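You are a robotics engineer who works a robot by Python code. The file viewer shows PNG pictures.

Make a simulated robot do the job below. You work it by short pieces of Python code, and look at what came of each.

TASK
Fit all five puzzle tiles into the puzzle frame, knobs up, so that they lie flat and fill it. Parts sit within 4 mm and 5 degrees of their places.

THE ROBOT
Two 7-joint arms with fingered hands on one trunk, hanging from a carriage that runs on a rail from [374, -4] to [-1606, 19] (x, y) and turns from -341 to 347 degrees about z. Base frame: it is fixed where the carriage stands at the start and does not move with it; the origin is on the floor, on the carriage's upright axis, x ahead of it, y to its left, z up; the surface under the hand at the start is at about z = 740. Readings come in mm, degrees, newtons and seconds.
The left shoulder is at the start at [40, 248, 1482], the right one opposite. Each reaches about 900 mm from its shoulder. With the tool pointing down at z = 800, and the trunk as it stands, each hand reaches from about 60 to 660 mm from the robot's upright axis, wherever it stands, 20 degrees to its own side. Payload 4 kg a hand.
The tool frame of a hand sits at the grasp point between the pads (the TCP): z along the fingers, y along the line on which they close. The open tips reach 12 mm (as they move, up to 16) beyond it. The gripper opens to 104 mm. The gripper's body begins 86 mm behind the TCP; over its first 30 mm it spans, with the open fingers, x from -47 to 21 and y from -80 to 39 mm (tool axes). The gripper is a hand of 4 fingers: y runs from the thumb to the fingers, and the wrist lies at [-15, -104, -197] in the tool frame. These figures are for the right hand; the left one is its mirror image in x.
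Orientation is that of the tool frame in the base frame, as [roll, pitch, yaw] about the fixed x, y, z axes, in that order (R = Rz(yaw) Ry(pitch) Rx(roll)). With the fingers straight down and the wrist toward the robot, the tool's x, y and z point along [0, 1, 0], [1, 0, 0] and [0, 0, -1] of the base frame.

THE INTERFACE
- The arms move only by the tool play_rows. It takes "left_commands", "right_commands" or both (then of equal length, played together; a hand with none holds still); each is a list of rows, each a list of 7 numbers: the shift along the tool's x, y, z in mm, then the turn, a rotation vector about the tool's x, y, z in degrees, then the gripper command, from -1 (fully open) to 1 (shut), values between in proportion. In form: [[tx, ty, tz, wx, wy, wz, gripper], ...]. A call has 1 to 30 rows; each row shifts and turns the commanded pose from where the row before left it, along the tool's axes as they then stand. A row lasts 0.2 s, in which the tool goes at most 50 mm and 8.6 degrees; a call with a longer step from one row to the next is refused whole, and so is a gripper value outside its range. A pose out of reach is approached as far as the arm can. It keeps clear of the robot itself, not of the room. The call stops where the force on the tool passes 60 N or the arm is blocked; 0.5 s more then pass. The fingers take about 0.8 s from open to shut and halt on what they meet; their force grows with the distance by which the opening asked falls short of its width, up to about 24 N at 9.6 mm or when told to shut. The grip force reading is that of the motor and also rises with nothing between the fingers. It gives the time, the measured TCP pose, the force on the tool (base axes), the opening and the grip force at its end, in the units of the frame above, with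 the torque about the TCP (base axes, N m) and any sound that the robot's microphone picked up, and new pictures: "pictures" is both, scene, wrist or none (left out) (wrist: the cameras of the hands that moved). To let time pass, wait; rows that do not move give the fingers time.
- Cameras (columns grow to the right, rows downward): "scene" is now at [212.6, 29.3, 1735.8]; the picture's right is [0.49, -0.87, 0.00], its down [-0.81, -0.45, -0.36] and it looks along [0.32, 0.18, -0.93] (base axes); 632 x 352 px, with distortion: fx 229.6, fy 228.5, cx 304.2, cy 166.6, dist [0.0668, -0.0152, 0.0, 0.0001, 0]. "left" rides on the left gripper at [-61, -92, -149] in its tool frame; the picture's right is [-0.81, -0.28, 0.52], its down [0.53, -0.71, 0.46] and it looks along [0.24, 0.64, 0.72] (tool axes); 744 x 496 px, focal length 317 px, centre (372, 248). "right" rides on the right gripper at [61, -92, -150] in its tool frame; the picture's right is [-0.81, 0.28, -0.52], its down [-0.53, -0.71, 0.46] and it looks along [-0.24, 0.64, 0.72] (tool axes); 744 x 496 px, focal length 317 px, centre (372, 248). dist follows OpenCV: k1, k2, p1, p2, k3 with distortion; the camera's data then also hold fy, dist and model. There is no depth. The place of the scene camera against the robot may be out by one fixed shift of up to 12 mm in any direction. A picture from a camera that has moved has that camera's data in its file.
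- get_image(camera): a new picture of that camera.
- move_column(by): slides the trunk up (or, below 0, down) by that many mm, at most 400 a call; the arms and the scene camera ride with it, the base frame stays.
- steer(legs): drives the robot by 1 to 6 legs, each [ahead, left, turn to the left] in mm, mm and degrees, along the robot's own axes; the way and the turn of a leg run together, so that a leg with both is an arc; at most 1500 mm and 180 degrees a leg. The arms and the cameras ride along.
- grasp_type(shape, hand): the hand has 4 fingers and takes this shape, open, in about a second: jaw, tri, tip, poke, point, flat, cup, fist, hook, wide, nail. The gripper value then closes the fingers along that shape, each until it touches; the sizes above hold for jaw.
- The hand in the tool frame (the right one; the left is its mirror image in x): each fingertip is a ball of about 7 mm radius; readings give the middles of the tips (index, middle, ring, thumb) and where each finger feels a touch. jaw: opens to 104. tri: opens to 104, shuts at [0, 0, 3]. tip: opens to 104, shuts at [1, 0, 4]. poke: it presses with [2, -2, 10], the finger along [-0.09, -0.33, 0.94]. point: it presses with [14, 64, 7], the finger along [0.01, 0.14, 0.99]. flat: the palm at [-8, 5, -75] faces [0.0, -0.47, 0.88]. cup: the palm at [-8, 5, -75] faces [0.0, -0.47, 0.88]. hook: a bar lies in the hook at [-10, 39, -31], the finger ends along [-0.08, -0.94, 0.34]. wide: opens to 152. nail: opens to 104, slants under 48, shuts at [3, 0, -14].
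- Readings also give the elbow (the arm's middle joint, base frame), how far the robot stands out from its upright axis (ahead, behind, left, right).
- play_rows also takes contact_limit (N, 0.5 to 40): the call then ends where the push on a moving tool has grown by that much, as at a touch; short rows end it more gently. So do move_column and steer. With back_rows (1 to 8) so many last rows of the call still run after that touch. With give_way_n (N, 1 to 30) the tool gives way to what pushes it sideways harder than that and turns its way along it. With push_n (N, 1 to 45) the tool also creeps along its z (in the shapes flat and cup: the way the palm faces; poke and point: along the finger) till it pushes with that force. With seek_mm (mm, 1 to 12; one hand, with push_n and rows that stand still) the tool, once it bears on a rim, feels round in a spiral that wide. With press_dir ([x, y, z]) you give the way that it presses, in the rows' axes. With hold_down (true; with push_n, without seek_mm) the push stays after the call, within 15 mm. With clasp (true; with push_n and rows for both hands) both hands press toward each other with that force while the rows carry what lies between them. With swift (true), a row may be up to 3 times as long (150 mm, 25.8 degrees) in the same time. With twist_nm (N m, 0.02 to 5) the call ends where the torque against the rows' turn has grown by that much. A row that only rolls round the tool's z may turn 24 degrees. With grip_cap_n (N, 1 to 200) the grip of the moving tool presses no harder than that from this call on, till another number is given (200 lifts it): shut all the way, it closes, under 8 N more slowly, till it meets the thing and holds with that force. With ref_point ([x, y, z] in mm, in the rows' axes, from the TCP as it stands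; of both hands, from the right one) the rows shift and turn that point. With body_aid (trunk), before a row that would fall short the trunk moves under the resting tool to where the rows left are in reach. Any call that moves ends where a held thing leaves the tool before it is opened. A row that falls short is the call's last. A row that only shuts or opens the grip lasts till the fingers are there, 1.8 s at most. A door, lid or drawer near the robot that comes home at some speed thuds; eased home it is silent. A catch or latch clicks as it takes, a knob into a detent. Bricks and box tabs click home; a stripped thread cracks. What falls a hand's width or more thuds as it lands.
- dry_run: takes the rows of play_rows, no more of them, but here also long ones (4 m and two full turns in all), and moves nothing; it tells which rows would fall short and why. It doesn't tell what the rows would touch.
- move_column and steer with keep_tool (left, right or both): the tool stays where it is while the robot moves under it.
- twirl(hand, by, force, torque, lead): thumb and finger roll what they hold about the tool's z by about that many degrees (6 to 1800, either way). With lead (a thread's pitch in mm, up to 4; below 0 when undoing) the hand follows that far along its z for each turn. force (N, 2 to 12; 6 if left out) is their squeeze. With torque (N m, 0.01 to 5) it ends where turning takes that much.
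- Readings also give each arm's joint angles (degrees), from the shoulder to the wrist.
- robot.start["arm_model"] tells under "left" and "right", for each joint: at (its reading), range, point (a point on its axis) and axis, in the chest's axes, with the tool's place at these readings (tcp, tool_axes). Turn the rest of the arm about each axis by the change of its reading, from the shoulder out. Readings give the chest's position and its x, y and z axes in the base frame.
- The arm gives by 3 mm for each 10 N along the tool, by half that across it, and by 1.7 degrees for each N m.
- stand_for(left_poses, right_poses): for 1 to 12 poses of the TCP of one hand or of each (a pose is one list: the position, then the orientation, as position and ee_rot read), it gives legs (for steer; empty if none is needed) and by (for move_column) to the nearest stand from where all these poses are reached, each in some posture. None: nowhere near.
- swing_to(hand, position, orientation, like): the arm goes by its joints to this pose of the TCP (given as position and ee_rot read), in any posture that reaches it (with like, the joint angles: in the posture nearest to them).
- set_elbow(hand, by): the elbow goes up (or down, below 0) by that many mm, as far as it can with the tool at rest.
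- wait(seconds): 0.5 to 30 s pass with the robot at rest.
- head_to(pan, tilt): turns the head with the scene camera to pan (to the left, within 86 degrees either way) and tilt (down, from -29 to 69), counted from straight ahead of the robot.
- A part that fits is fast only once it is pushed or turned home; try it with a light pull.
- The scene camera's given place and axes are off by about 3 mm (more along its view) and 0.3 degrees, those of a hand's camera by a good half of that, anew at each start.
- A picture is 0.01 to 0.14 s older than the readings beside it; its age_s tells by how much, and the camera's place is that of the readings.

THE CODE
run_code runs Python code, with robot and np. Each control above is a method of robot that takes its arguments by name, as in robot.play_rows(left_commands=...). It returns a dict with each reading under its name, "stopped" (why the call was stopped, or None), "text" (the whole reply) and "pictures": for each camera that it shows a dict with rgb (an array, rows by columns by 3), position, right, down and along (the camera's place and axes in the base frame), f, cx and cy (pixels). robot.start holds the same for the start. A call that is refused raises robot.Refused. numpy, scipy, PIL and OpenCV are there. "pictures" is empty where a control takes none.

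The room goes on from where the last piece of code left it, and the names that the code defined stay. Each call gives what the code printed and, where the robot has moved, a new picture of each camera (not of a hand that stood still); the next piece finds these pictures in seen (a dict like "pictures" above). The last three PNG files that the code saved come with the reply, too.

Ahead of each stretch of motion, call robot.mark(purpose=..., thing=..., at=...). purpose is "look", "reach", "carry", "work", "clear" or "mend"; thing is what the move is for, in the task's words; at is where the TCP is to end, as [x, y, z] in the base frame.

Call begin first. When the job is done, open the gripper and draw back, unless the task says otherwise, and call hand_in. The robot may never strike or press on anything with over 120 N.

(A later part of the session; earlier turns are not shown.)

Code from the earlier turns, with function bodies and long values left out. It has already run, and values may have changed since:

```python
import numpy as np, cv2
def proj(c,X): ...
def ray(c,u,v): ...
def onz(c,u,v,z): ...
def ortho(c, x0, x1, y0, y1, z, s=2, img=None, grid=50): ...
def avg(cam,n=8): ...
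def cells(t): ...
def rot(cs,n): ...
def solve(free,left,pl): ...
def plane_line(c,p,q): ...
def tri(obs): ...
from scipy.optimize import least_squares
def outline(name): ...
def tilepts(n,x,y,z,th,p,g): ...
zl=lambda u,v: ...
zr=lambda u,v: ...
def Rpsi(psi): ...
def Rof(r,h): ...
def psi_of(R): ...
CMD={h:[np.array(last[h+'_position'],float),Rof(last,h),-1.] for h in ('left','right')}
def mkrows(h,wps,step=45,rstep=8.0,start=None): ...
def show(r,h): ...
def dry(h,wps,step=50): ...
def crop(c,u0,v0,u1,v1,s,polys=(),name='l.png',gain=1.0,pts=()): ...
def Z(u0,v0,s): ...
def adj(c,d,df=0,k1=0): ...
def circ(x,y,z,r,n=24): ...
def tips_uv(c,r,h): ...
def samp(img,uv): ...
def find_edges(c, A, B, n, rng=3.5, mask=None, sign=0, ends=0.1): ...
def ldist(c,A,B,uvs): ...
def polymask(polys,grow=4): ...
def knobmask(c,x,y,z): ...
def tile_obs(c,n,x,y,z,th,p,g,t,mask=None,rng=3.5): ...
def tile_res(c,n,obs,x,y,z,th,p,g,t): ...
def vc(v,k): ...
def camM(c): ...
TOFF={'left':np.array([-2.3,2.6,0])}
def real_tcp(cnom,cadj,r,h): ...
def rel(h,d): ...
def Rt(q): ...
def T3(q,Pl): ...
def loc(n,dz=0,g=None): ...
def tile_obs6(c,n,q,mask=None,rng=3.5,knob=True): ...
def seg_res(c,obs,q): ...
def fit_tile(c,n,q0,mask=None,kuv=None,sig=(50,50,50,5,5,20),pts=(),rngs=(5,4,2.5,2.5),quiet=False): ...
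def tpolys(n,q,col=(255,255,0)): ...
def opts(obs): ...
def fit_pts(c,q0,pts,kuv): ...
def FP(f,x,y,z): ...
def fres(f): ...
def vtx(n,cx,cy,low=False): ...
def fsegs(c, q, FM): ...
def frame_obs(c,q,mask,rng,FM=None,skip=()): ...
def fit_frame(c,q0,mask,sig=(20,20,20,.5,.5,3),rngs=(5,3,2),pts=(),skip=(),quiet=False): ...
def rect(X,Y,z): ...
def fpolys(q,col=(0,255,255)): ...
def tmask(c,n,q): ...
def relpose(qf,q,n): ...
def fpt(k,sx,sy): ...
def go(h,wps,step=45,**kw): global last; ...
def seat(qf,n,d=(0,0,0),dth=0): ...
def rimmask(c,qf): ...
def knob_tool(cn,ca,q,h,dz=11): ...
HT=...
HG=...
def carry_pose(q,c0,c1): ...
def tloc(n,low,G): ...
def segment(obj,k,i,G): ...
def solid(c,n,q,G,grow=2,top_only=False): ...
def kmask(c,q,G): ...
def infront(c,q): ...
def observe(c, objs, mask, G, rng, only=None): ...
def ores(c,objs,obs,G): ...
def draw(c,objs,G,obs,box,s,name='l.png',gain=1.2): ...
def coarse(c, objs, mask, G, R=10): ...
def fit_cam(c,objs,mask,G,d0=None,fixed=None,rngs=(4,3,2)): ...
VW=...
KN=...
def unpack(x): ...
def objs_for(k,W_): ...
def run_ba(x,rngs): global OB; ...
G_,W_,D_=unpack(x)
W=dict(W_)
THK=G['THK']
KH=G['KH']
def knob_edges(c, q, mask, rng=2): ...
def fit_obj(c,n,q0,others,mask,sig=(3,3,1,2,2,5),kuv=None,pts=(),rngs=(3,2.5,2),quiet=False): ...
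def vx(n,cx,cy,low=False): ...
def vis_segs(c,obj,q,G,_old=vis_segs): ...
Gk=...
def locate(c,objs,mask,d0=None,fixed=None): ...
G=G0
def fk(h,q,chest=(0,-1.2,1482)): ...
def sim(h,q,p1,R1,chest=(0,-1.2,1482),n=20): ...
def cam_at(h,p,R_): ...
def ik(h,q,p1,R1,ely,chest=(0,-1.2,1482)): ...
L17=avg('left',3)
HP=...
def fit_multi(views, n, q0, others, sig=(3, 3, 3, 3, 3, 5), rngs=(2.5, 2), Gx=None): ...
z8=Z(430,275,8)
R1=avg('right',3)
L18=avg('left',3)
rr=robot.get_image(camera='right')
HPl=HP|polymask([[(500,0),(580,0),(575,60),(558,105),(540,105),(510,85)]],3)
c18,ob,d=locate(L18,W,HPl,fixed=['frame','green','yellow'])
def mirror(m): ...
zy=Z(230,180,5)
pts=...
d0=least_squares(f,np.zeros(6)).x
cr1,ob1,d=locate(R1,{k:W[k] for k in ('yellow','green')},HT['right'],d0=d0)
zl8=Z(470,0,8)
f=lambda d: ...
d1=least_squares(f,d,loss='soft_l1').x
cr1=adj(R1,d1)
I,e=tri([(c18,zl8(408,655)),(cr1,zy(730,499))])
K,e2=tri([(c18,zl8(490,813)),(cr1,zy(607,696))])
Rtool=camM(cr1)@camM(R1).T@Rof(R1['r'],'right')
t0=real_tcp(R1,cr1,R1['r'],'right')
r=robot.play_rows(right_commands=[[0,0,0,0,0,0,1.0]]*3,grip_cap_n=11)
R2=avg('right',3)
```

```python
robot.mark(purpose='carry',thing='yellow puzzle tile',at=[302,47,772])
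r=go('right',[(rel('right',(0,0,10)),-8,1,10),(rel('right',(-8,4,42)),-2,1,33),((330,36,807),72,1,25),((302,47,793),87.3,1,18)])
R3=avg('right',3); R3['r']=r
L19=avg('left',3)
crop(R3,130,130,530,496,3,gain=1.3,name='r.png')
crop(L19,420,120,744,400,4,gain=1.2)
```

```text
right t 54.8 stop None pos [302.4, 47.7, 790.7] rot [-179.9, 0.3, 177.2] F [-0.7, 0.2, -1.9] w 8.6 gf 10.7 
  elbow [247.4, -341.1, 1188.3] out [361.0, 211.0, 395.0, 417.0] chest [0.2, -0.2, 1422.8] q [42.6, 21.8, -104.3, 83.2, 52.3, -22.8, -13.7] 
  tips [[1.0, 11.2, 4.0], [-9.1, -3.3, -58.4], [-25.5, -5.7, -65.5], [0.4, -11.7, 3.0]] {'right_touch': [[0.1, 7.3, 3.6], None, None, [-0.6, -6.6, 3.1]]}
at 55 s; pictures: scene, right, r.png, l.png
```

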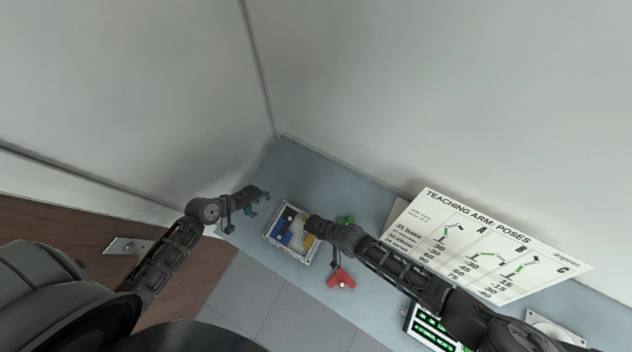

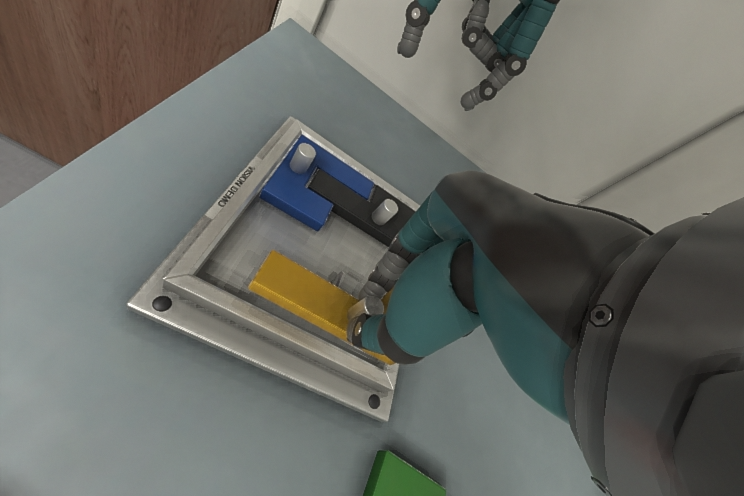

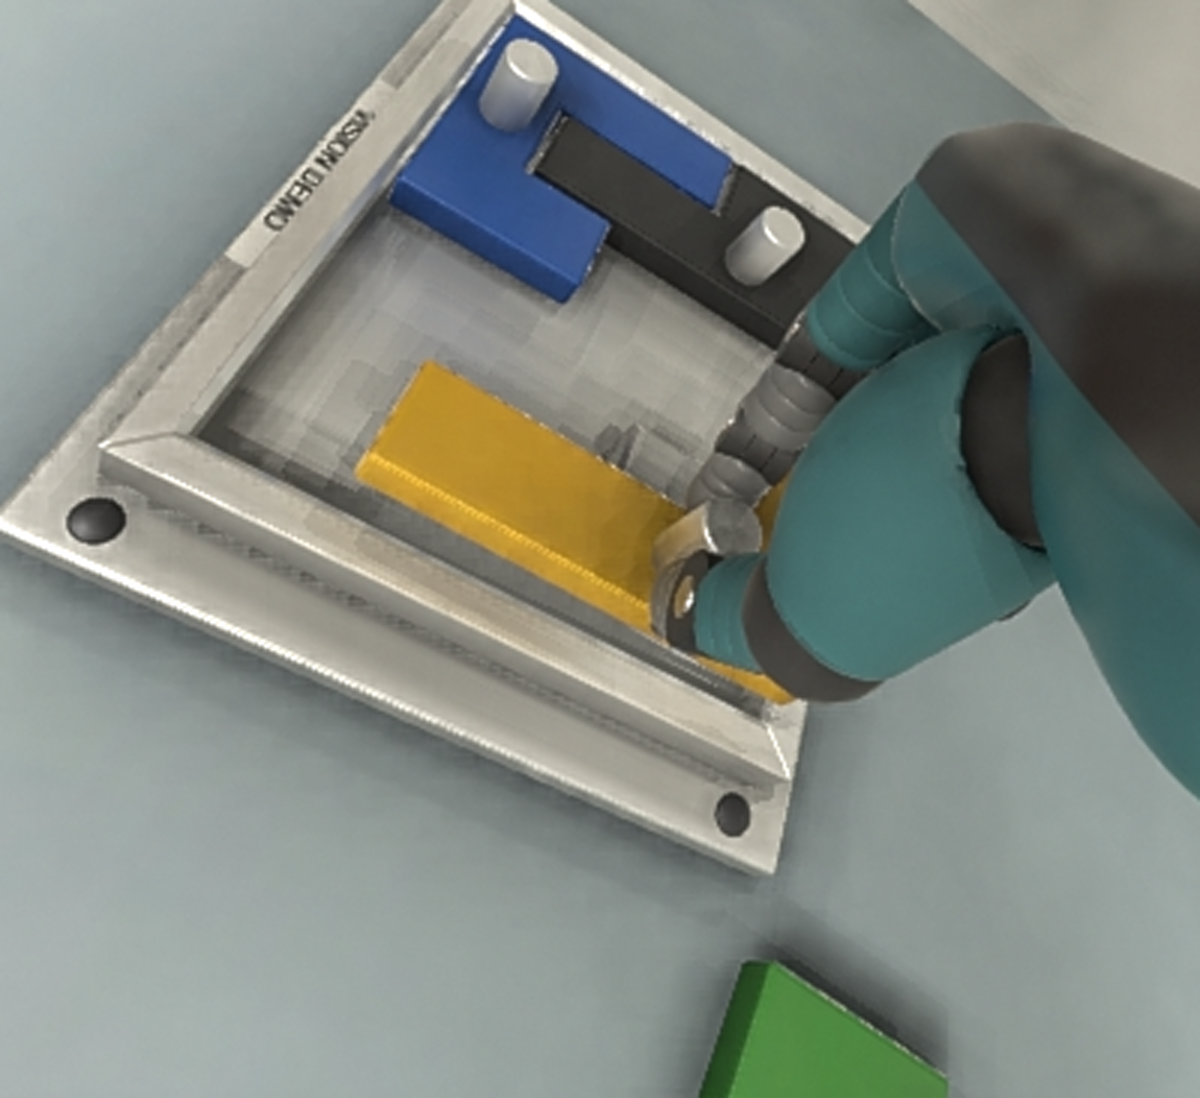

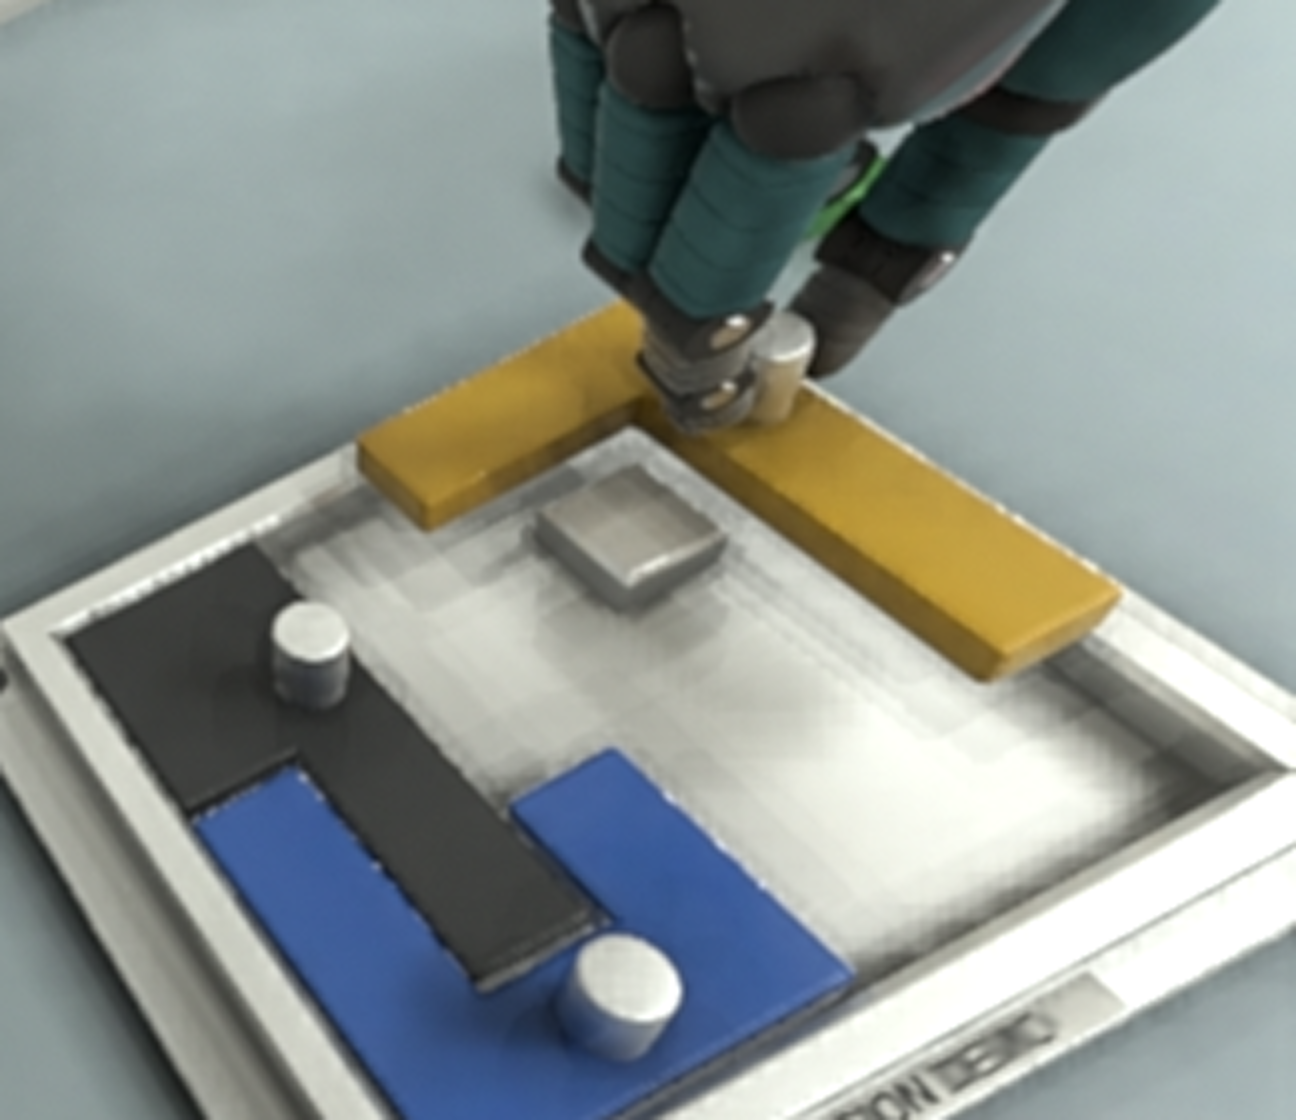

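```python
Wy=W.pop('yellow'); qf=W['frame']
HG['right']=polymask([[(744,150),(444,165),(398,232),(360,295),(347,310),(346,340),(380,353),(392,365),(425,360),(484,332),(570,425),(594,496),(744,496)]],3)
zr3=Z(130,130,3); zl4=Z(420,120,4)
def cam_from_pts(c,pts,d0=np.zeros(6)):
    f=lambda d:np.concatenate([(proj(adj(c,d),P_)-uv)/.5 for P_,uv in pts]+[d/[4,4,4,.5,.5,.5]])
    d=least_squares(f,d0).x; print('pts',np.round(d,2),np.round(f(d)[:-6]*.5,1)); return d
FW=lambda *a_:T3(qf,np.array(a_,float))
d0=cam_from_pts(R3,[(FW(-G['px'],-G['py'],0),(127.5,304.5)),(FW(G['px'],-G['py'],0),zr3(773,874)),(FW(-G['px'],G['py'],0),(291,117)),(T3(W['blue'],[0,0,KH]),zr3(531,63)),(T3(W['black'],[0,0,KH]),zr3(782,230))])
qy0=np.array([302,50,777,0,0,-.8])
mR=HG['right']|polymask([[(243,292),(272,247),(365,295),(400,365),(385,368)]],3)
cr3,obr,dr=locate(R3,W,mR,d0=d0,fixed=['frame','green'])
mL=HP|polymask([[zl4(*p) for p in [(540,-480),(1296,-480),(1296,0),(1090,130),(830,385),(1130,590),(990,690),(640,430),(425,535),(350,470),(355,435),(620,295),(550,190)]]],4)
d18=np.array([0.49,0.36,1.69,0.18,-0.19,0.03])
c19,obl,dl=locate(L19,W,mL,d0=d18,fixed=['frame'])
HL=HP|polymask([[zl4(*p) for p in [(540,-480),(1296,-480),(1296,0),(1090,130),(830,380),(790,425),(680,435),(635,360),(620,290),(550,190)]]],3)
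ptsL=[(vx('yellow',1.5,2.5),zl4(359,441)),(vx('yellow',.5,2.5,1),zl4(428,531)),(vx('yellow',-2.5,.5,1),zl4(985,684)),(vx('yellow',-2.5,-.5),zl4(1123,591))]
ptsR=[(vx('yellow',-2.5,.5),zr3(428,361)),(vx('yellow',-2.5,-.5,1),zr3(354,478))]
qy,oy=fit_multi([(c19,HL,zl4(781,337),ptsL),(cr3,HG['right'],None,ptsR)],'yellow',qy0,{})
relpose(qf,qy,'yellow')
draw(cr3,{**W,'yellow':qy},G,obr+oy[1],(115,100,460,440),4,name='r.png',gain=1.3)
draw(c19,{**W,'yellow':qy},G,obl+oy[0],(400,170,744,480),4,gain=1.1)
```

```text
pts [ 0.35 -2.68 -2.18  0.09  0.08  0.19] [-0.   0.1  0.   0.2  0.2 -0.   0.5  0.2 -0.7 -0.5]
cam [ 6.85 -6.82  2.43 -1.22 -1.86  0.19] med 0.25 n 208
cam [-0.08 -0.06  2.32  0.11 -0.09  0.02] med 0.12 n 165
yellow [ 3.0250e+02  5.0820e+01  7.7489e+02 -5.6000e-01  1.6400e+00 -1.6300e+00] sd [0.12 0.09 0.19 0.63 0.25 0.16] [-2.4 -0.8 -0.5 -0.6 -0.4  0.2 -0.6  0.3  0.3 -0.  -0.2 -0.5 -0.4 -0.3]
    [('top0', 15, -0.6), ('top1', 14, -0.5), ('low2', 4, 0.0), ('low3', 11, -0.3), ('low4', 21, -0.7), ('low5', 5, 0.8)]
    [('low0', 26, -0.3), ('top4', 18, -0.2), ('top5', 7, -0.6)]
yellow off target (frame axes) [ 1.83  0.78 18.71] yaw,tiltx,tilty [-0.79 -0.58  1.63]
at 55 s; pictures: r.png, l.png
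```

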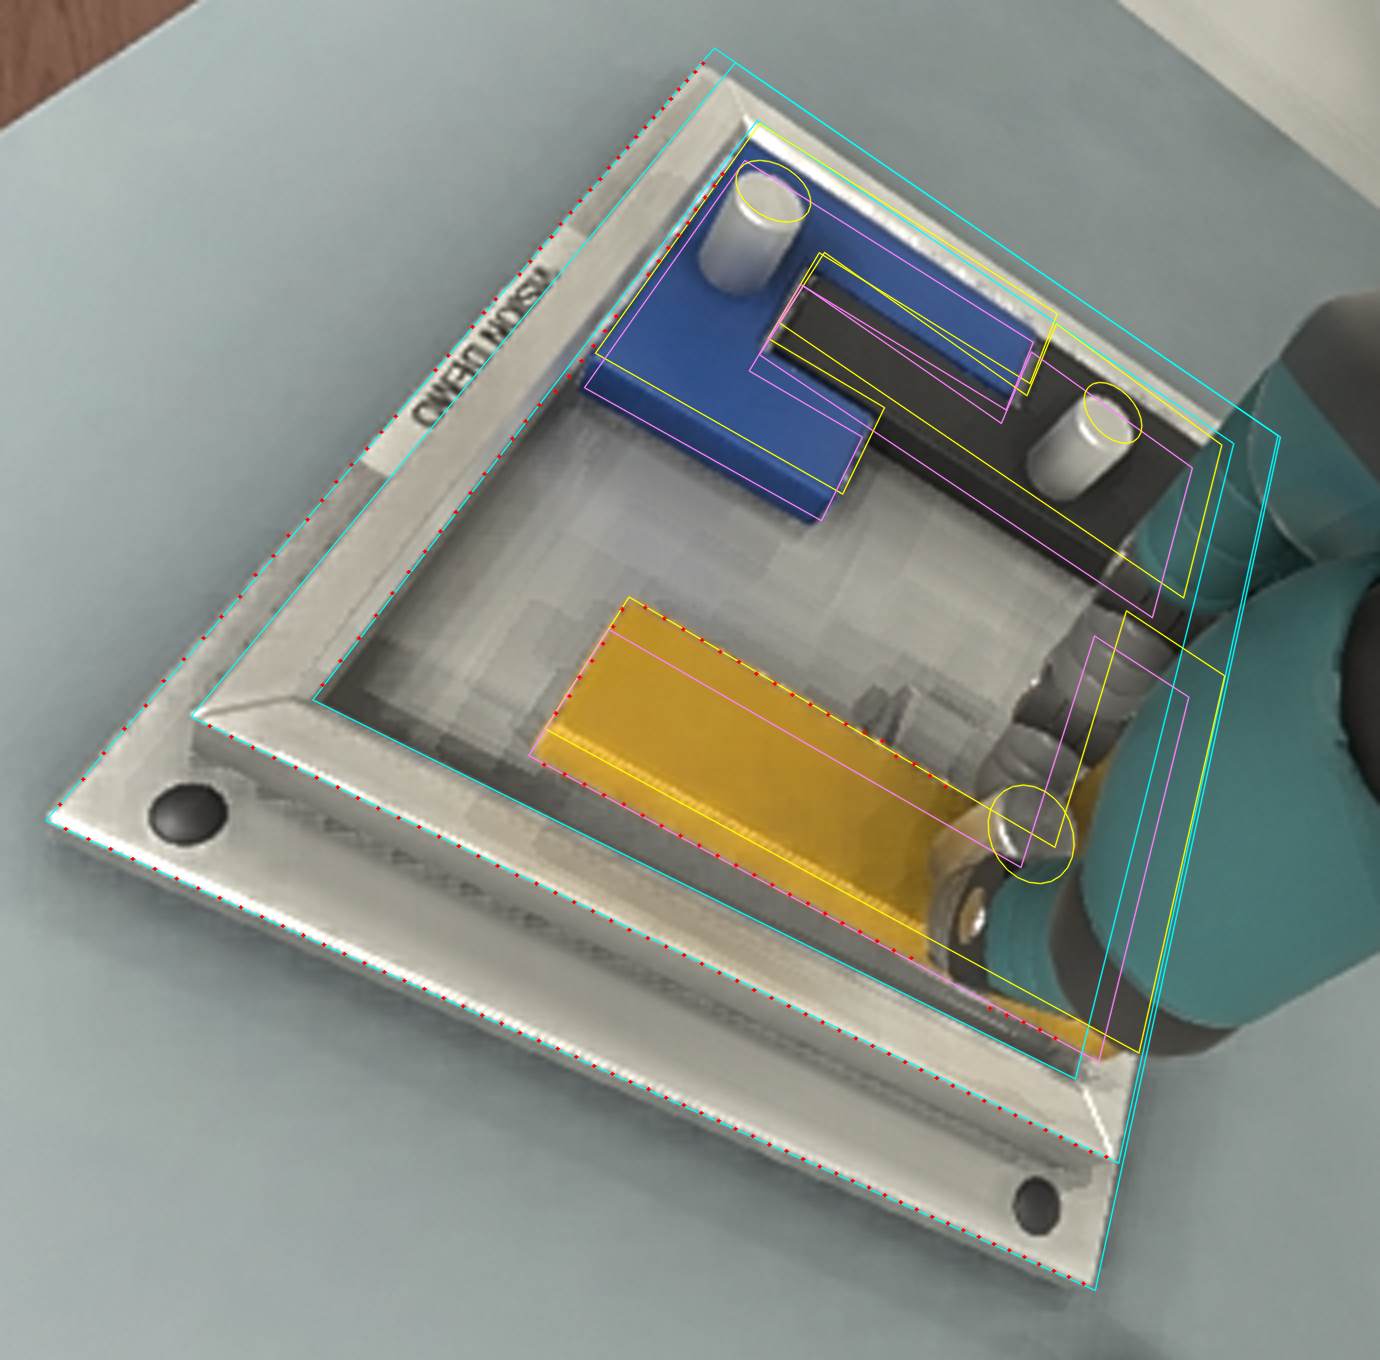

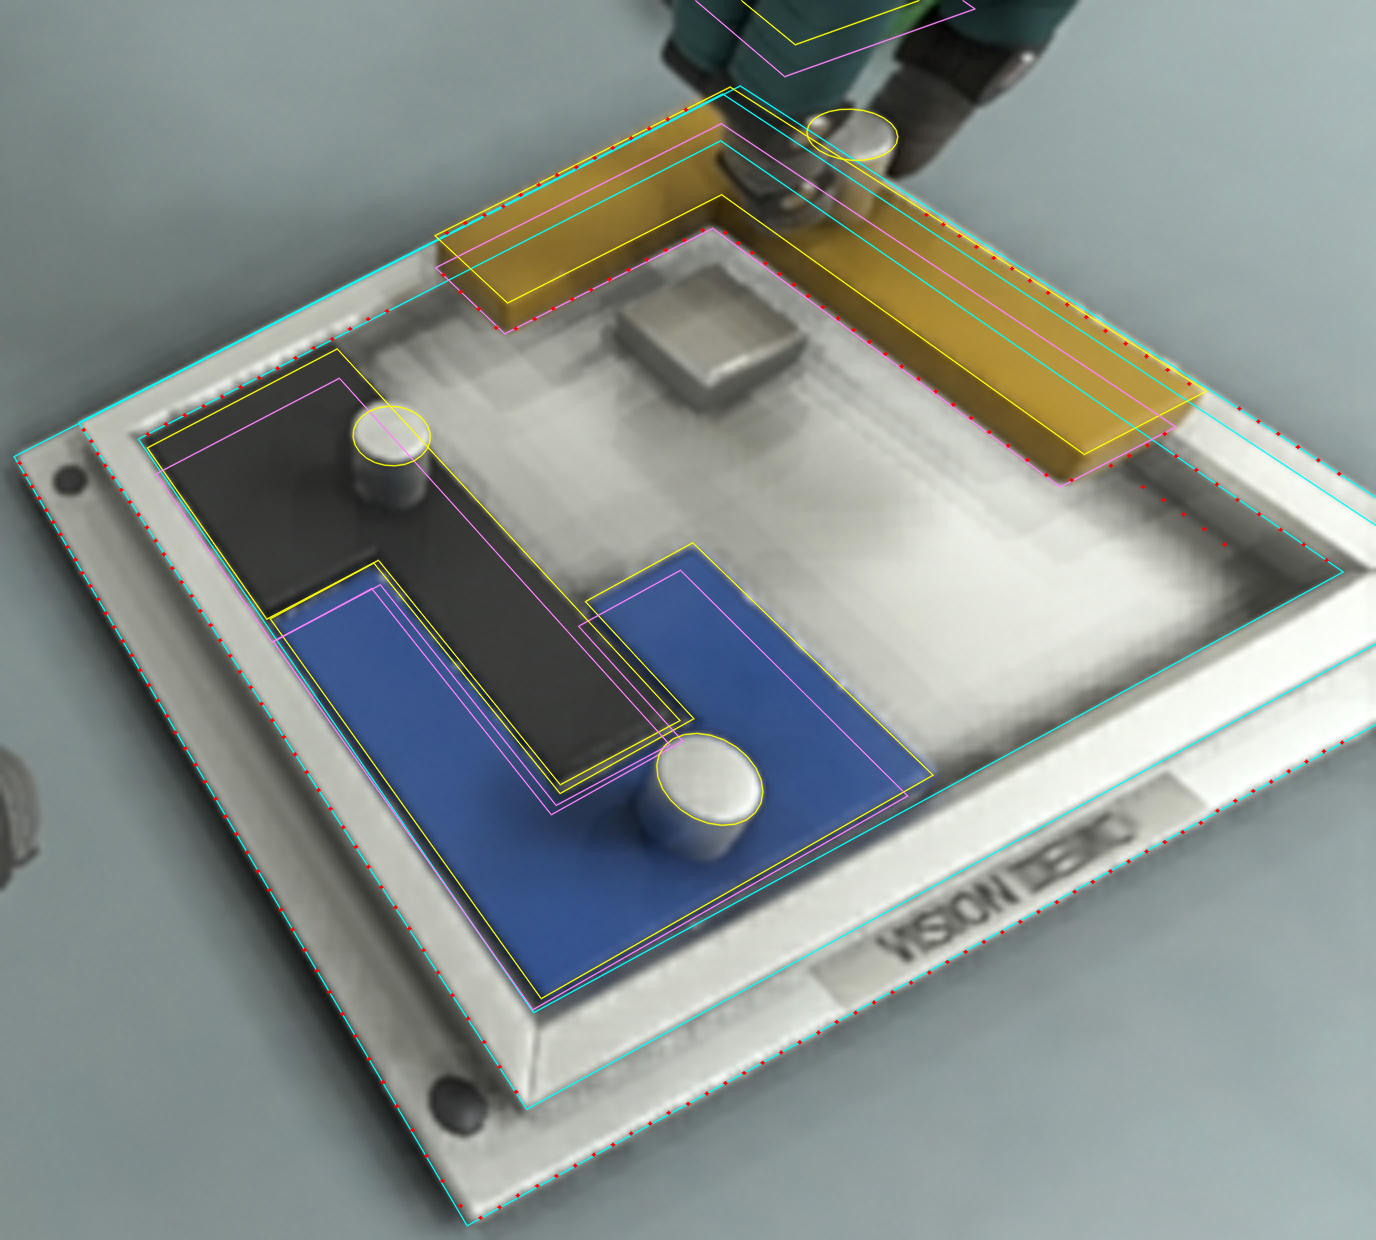

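```python
def joint(views,objs,free,rngs=(2.5,2,2),verbose=True):
    # views: dicts c,d,mask,pts[(obj,P,uv,sd)],skip ; free: name->sigma(6)
    names=list(free); x=np.concatenate([v_['d'] for v_ in views]+[objs[n] for n in names]); x0=x.copy(); nv=len(views)
    def un(x):
        O=dict(objs); O.update({n:x[6*(nv+i):6*(nv+i+1)] for i,n in enumerate(names)}); return [adj(v_['c'],x[6*i:6*i+6]) for i,v_ in enumerate(views)],O
    gof=lambda n:Gk if n=='black' else G
    for rng in rngs:
        cs,O=un(x); OBS=[[o_ for o_ in observe(c,{n:q for n,q in O.items() if n not in v_.get('hide',())},v_['mask'],G,rng) if (o_[0]+o_[1]+str(o_[2])) not in v_.get('skip',())] for c,v_ in zip(cs,views)]
        def f(x):
            cs,O=un(x); r_=[]
            for i,(c,v_,ob_) in enumerate(zip(cs,views,OBS)):
                r_+=[ores(c,O,[o_],gof(o_[0]))[0]/.7 for o_ in ob_]
                r_+=[(proj(c,T3(O[n],P_))-uv)/sd for n,P_,uv,sd in v_.get('pts',[])]
                r_.append((x[6*i:6*i+6]-v_.get('dm',np.zeros(6)))/v_.get('sd',[2.5,2.5,2.5,.4,.4,.4]))
            r_+=[(O[n]-objs[n])/free[n] for n in names]
            return np.concatenate(r_)
        o=least_squares(f,x,loss='soft_l1',max_nfev=15); x=o.x
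    cs,O=un(x); sd=np.sqrt(np.diag(np.linalg.inv(o.jac.T@o.jac)))
    for i,(c,v_,ob_) in enumerate(zip(cs,views,OBS)):
        e=[ores(c,O,[o_],gof(o_[0]))[0] for o_ in ob_]; v_['dfit']=x[6*i:6*i+6]
        if verbose: print('cam',np.round(x[6*i:6*i+6],2),'med',np.round(np.median(abs(np.concatenate(e))),2),[(o_[0]+o_[1]+str(o_[2]),round(float(np.median(e_)),1)) for o_,e_ in zip(ob_,e) if abs(np.median(e_))>.55],[np.round(proj(c,T3(O[n],P_))-uv,1).tolist() for n,P_,uv,_ in v_.get('pts',[])])
    for i,n in enumerate(names): relpose(O['frame'],O[n],n); 
    return cs,O,OBS
flat=lambda q:np.r_[q[:2],qf[2]+THK,0,0,q[5]]
FL=[2,2,.02,.02,.02,2]; FR=[4,4,4,4,4,5]; KT=(0,0,KH)
O0={**W,'blue':flat(W['blue']),'black':flat(W['black']),'yellow':qy}
vR=dict(c=R3,d=d0,mask=HG['right'],pts=[('frame',(-G['px'],G['py'],0),(291,117),.5),('blue',KT,zr3(531,63),.3),('black',KT,zr3(782,230),.3)])
vL=dict(c=L19,d=dl,mask=HL,hide=['green','red'],pts=[('blue',KT,zl4(628,981),.3),('black',KT,zl4(311,631),.3)])
cs,O,OBS=joint([vR,vL],O0,{'blue':FL,'black':FL,'yellow':FR})
draw(cs[0],O,G,OBS[0],(115,100,460,440),4,name='r.png',gain=1.3)
draw(cs[1],O,G,OBS[1],(400,170,744,480),4,gain=1.1)
```

```text
cam [ 2.8  -5.71  0.71 -0.79 -0.74  0.05] med 0.36 [('framein2', -1.0), ('blacktop4', 1.0)] [[1.4, -3.5], [1.0, -0.4], [1.4, -0.5]]
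cam [-0.57  0.27  2.73  0.11  0.01 -0.05] med 0.24 [('bluetop5', 0.7), ('yellowtop0', -0.6), ('yellowlow4', -0.6)] [[-0.5, -1.1], [0.3, -0.0]]
blue off target (frame axes) [ 0.44 -0.99  0.  ] yaw,tiltx,tilty [ 0.74  0.   -0.  ]
black off target (frame axes) [0.79 0.05 0.  ] yaw,tiltx,tilty [-0.  0.  0.]
yellow off target (frame axes) [ 1.5   0.82 18.9 ] yaw,tiltx,tilty [-0.75 -0.8   1.28]
at 55 s; pictures: r.png, l.png
```

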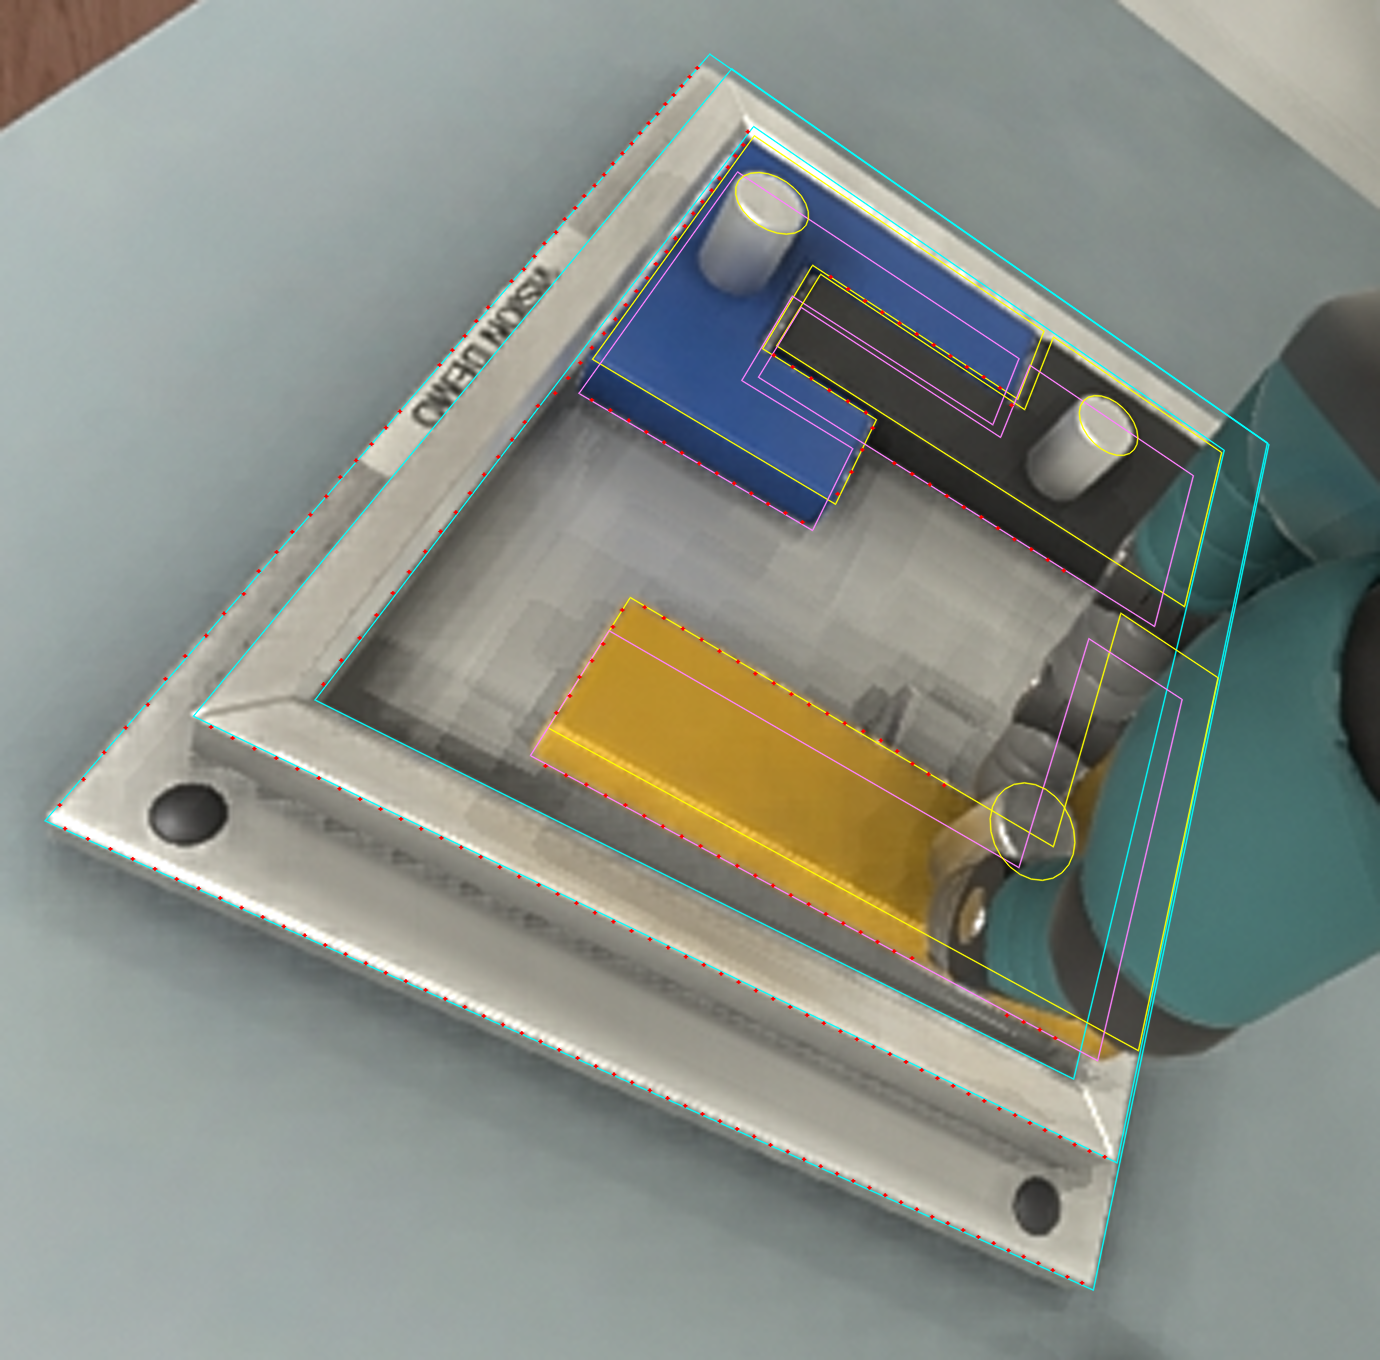

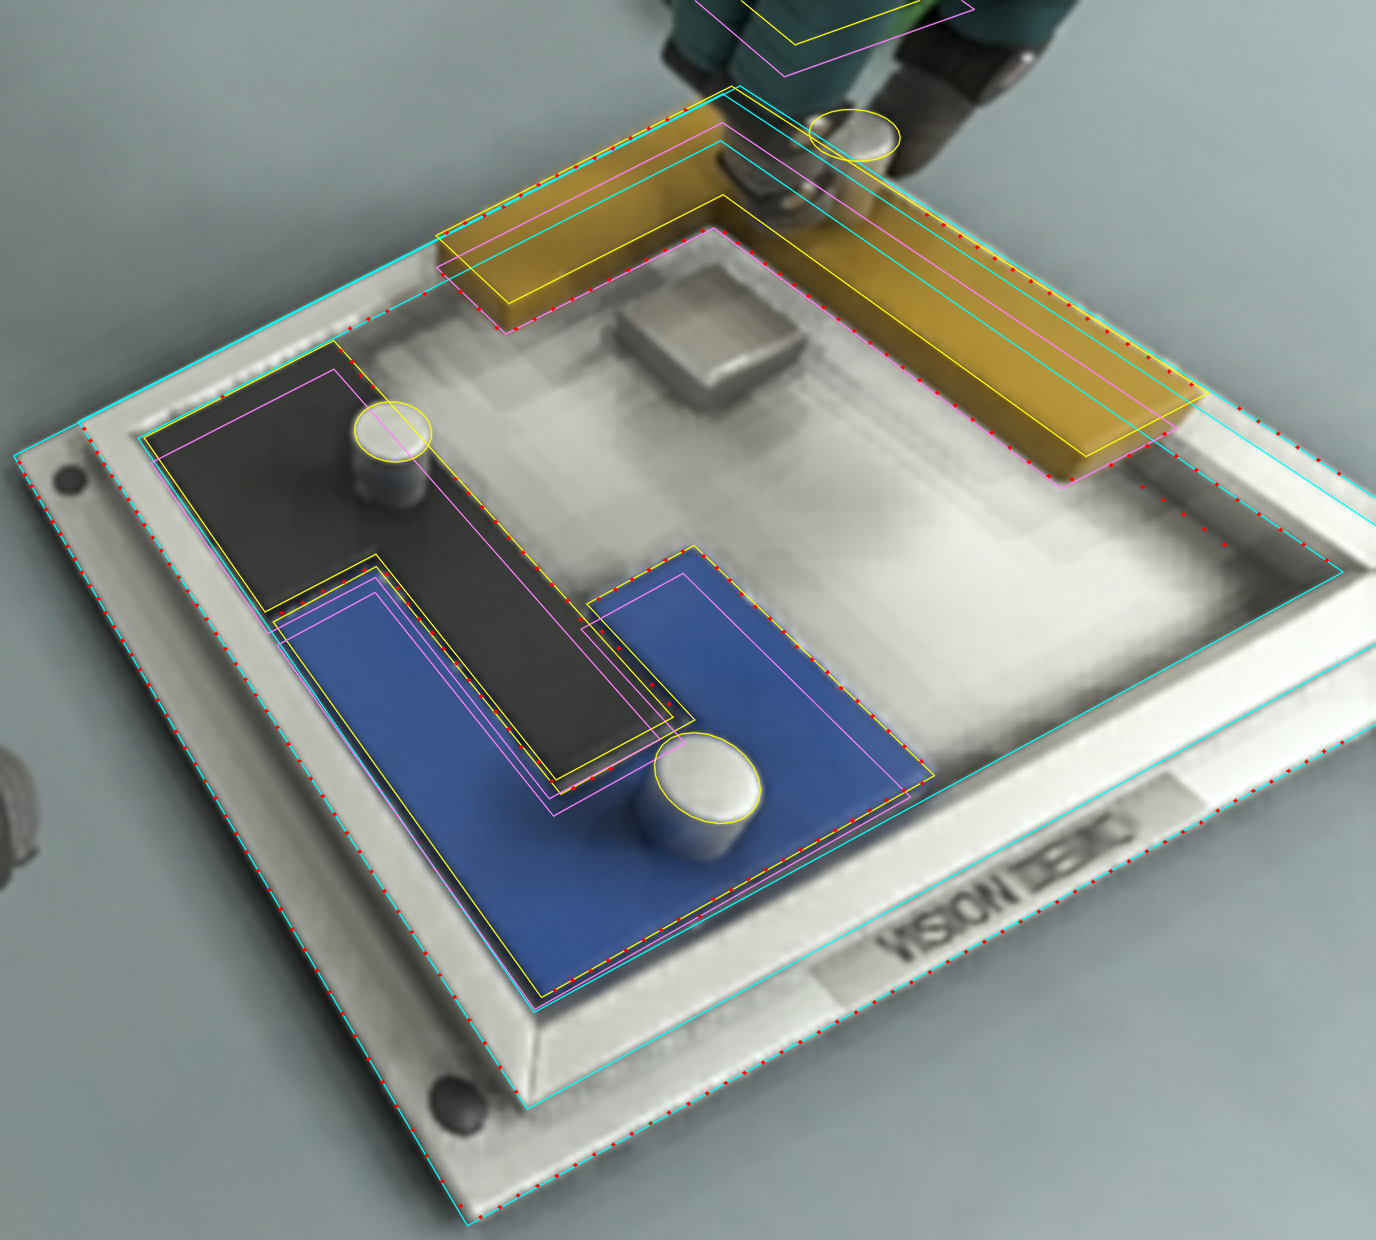

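```python
def bigba(views,objs,free,gfree,G_in,rngs=(2.5,2),fr=False):
    names=list(free); nv=len(views); gk_=list(gfree)
    x=np.concatenate([v_['d'] for v_ in views]+[objs[n] for n in names]+[[G_in[k] for k in gk_],[0.,0.]])
    def un(x):
        O=dict(objs); O.update({n:x[6*(nv+i):6*(nv+i+1)] for i,n in enumerate(names)}); g=dict(G_in); g.update(zip(gk_,x[6*(nv+len(names)):-2]))
        return [adj(v_['c'],x[6*i:6*i+6],x[-1]/100 if v_.get('right') else x[-2]/100) for i,v_ in enumerate(views)],O,g
    sub=lambda v_,O:{k.split('#')[0]:O[k] for k in v_['objs']}
    for rng in rngs:
        cs,O,g=un(x); OBS=[[o_ for o_ in observe(c,sub(v_,O),v_['mask'],g,rng) if o_[0]!='black' or True] for c,v_ in zip(cs,views)]
        def f(x):
            cs,O,g=un(x); r_=[]; gk2=dict(g,gt=g['gt']+.2,gb=g['gb']+.3)
            for i,(c,v_,ob_) in enumerate(zip(cs,views,OBS)):
                So=sub(v_,O)
                r_+=[ores(c,So,[o_],gk2 if o_[0]=='black' else g)[0]/.8 for o_ in ob_]
                r_+=[(proj(c,T3(So[n],P_(g)))-uv)/sd for n,P_,uv,sd in v_.get('pts',[])]
                r_.append(x[6*i:6*i+6]/[2.5,2.5,2.5,.3,.3,.3])
            r_+=[(O[n]-objs[n])/free[n] for n in names]; r_.append([(g[k]-G_in[k])/gfree[k] for k in gk_]); r_.append(x[-2:]/(.5 if fr else .001))
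            return np.concatenate(r_)
        o=least_squares(f,x,loss='soft_l1',max_nfev=8); x=o.x
    cs,O,g=un(x); print({k:round(float(g[k]),2) for k in gk_},x[-2:])
    for i,(c,v_,ob_) in enumerate(zip(cs,views,OBS)):
        So=sub(v_,O); e=ores(c,So,ob_,g)
        print(np.round(x[6*i:6*i+6],2),'med',np.round(np.median(abs(np.concatenate(e))),2),[(o_[0][:3]+o_[1]+str(o_[2]),round(float(np.median(e_)),1)) for o_,e_ in zip(ob_,e) if abs(np.median(e_))>.45 and o_[0]=='frame'],[np.round(proj(c,T3(So[n],P_(g)))-uv,1).tolist() for n,P_,uv,_ in v_.get('pts',[])])
    return cs,O,g,OBS
kt=lambda g:(0,0,g['KH'])
OO={'frame':qf,'red':W['red'],'green':W['green'],'yellow#0':Wy,'blue#0':W_['blue'],'blue#1':O['blue'],'black#1':O['black'],'yellow#1':O['yellow']}
old=['frame','red','green','yellow#0']
vs=[dict(c=VW[k][0],d=D_[k],mask=VW[k][1],objs=old+(['blue#0'] if VW[k][2] else []),pts=[(n,kt,uv,.4) for n,uv in KN.get(k,[])]) for k in ('L4','L7','L10','L11')]
vs.append(dict(c=L17,d=np.array([-1.49,-.19,1.34,.01,-.08,-.02]),mask=HP,objs=['frame','green','yellow#0','blue#1','black#1'],pts=[('blue',kt,z8(1058,936),.4),('black',kt,z8(536,301),.4)]))
vs.append(dict(c=L19,d=vL['dfit'],mask=HL,objs=['frame','yellow#1','blue#1','black#1'],pts=[('blue',kt,zl4(628,981),.4),('black',kt,zl4(311,631),.4)]))
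vs.append(dict(c=R3,right=1,d=d0,mask=HG['right'],objs=['frame','green','yellow#1','blue#1','black#1'],pts=[('frame',lambda g:(-g['px'],g['py'],0),(291,117),.3),('blue',kt,zr3(531,63),.3),('black',kt,zr3(782,230),.3)]))
TB=[2,2,1,.02,.02,2]; FL2=[2,2,.5,.02,.02,2]
fr_={'red':TB,'green':TB,'yellow#0':TB,'blue#0':FL2,'blue#1':FL2,'black#1':FL2,'yellow#1':FR}
csb,Ob,gb_,OBSb=bigba(vs,OO,fr_,dict(gt=.5,gb=.5,THK=.5,KH=.5,hx=1,hy=1,zi=1,ox=1,oy=2,zt=1,px=1,py=1),dict(G,oy=89),rngs=(3,2.5,2))
for k in ('blue#0','blue#1','black#1','yellow#1'): relpose(qf,Ob[k],k.split('#')[0])
print({k:np.round(Ob[k],1).tolist() for k in ('red','green','yellow#0')})
draw(csb[-1],{k.split('#')[0]:Ob[k] for k in vs[-1]['objs']},gb_,OBSb[-1],(115,100,460,496),4,name='r.png',gain=1.3)
```

```text
{'gt': 0.96, 'gb': 1.02, 'THK': 10.65, 'KH': 20.3, 'hx': 65.31, 'hy': 78.3, 'zi': 11.03, 'ox': 75.8, 'oy': 88.71, 'zt': 12.55, 'px': 84.1, 'py': 104.29} [ 1.86662457e-06 -7.48666295e-07]
[ 1.08  1.51  0.17  0.03 -0.03 -0.06] med 0.13 [] [[-0.5, 0.3]]
[-0.02 -0.87  0.86  0.1  -0.06  0.01] med 0.12 [] [[0.1, -0.2]]
[ 0.83  0.54  0.99  0.16  0.21 -0.17] med 0.14 [('frafl3', -0.5)] [[-0.2, 0.1], [-0.4, -0.1]]
[-0.76 -0.13  1.08  0.11  0.09 -0.09] med 0.11 [] [[0.0, -0.3], [-0.4, 0.7]]
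[-2.25  0.08  2.21 -0.02  0.06 -0.1 ] med 0.17 [('frafl0', -0.5)] [[-0.5, -0.4], [0.4, 0.6]]
[-1.32  0.86  3.3   0.15  0.15 -0.17] med 0.25 [] [[-0.3, -1.1], [0.2, -0.1]]
[ 0.57 -3.2  -0.39 -0.13 -0.04  0.18] med 0.16 [('frain2', -0.9)] [[0.2, -1.5], [0.6, -0.1], [0.4, -0.9]]
blue off target (frame axes) [-1.11  0.74  0.51] yaw,tiltx,tilty [ 0.21 -0.   -0.  ]
blue off target (frame axes) [ 0.39 -0.61  0.66] yaw,tiltx,tilty [ 0.74  0.   -0.01]
black off target (frame axes) [0.47 0.65 0.95] yaw,tiltx,tilty [-0.1   0.    0.01]
yellow off target (frame axes) [ 1.59  0.78 18.67] yaw,tiltx,tilty [-0.69 -0.84  1.11]
{'red': [197.1, -115.2, 749.9, 0.0, 0.0, -107.1], 'green': [389.1, -49.6, 749.8, 0.0, 0.0, 79.9], 'yellow#0': [499.0, -39.6, 750.0, -0.0, -0.0, -96.2]}
at 55 s; pictures: r.png
```

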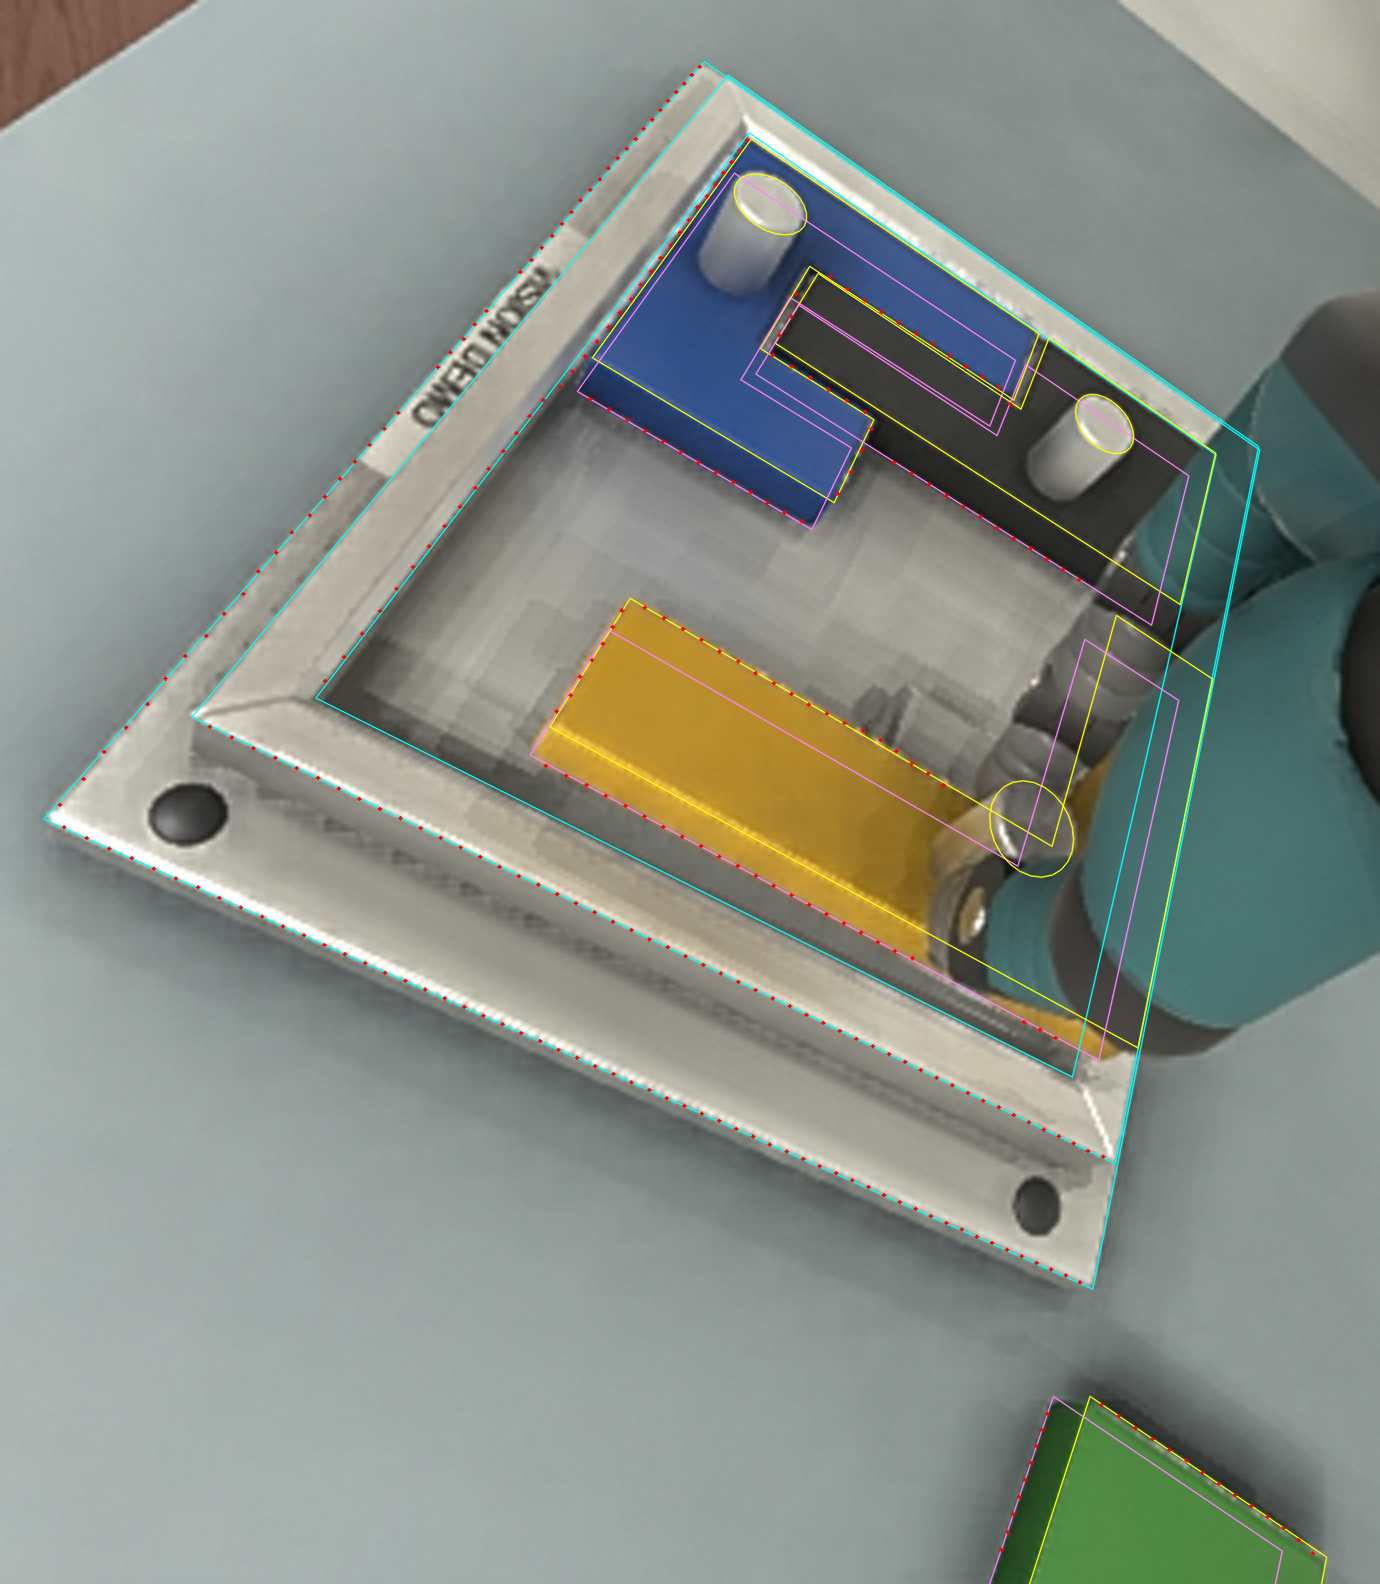

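```python
G=dict(gb_); G0=dict(G); Gk=dict(G,gt=G['gt']+.2,gb=G['gb']+.3); KH=G['KH']; THK=11.6; KT=(0,0,KH)
W['blue']=Ob['blue#1']; W['black']=Ob['black#1']; W['green']=Ob['green']; W['red']=Ob['red']; qy=Ob['yellow#1']
r=go('right',[(rel('right',(-1.6,-0.5,-4)),88.0,1,2.5)])
R4=avg('right',3); R4['r']=r; L20=avg('left',3)
```

```text
right t 55.6 stop None pos [300.7, 48.0, 789.0] rot [-179.8, 0.3, 177.7] F [-1.0, -0.2, -0.9] w 8.6 gf 10.1 
  elbow [246.6, -339.4, 1188.1] out [359.0, 211.0, 395.0, 416.0] chest [0.2, -0.0, 1422.8] q [42.5, 21.6, -104.7, 83.0, 52.7, -22.5, -14.3] 
  tips [[1.0, 11.2, 4.0], [-9.1, -3.3, -58.4], [-25.5, -5.7, -65.5], [0.4, -11.7, 3.0]] {'right_touch': [[-0.3, 6.7, 3.9], None, None, [0.1, -7.4, 2.9]]}
at 56 s; pictures: scene
```

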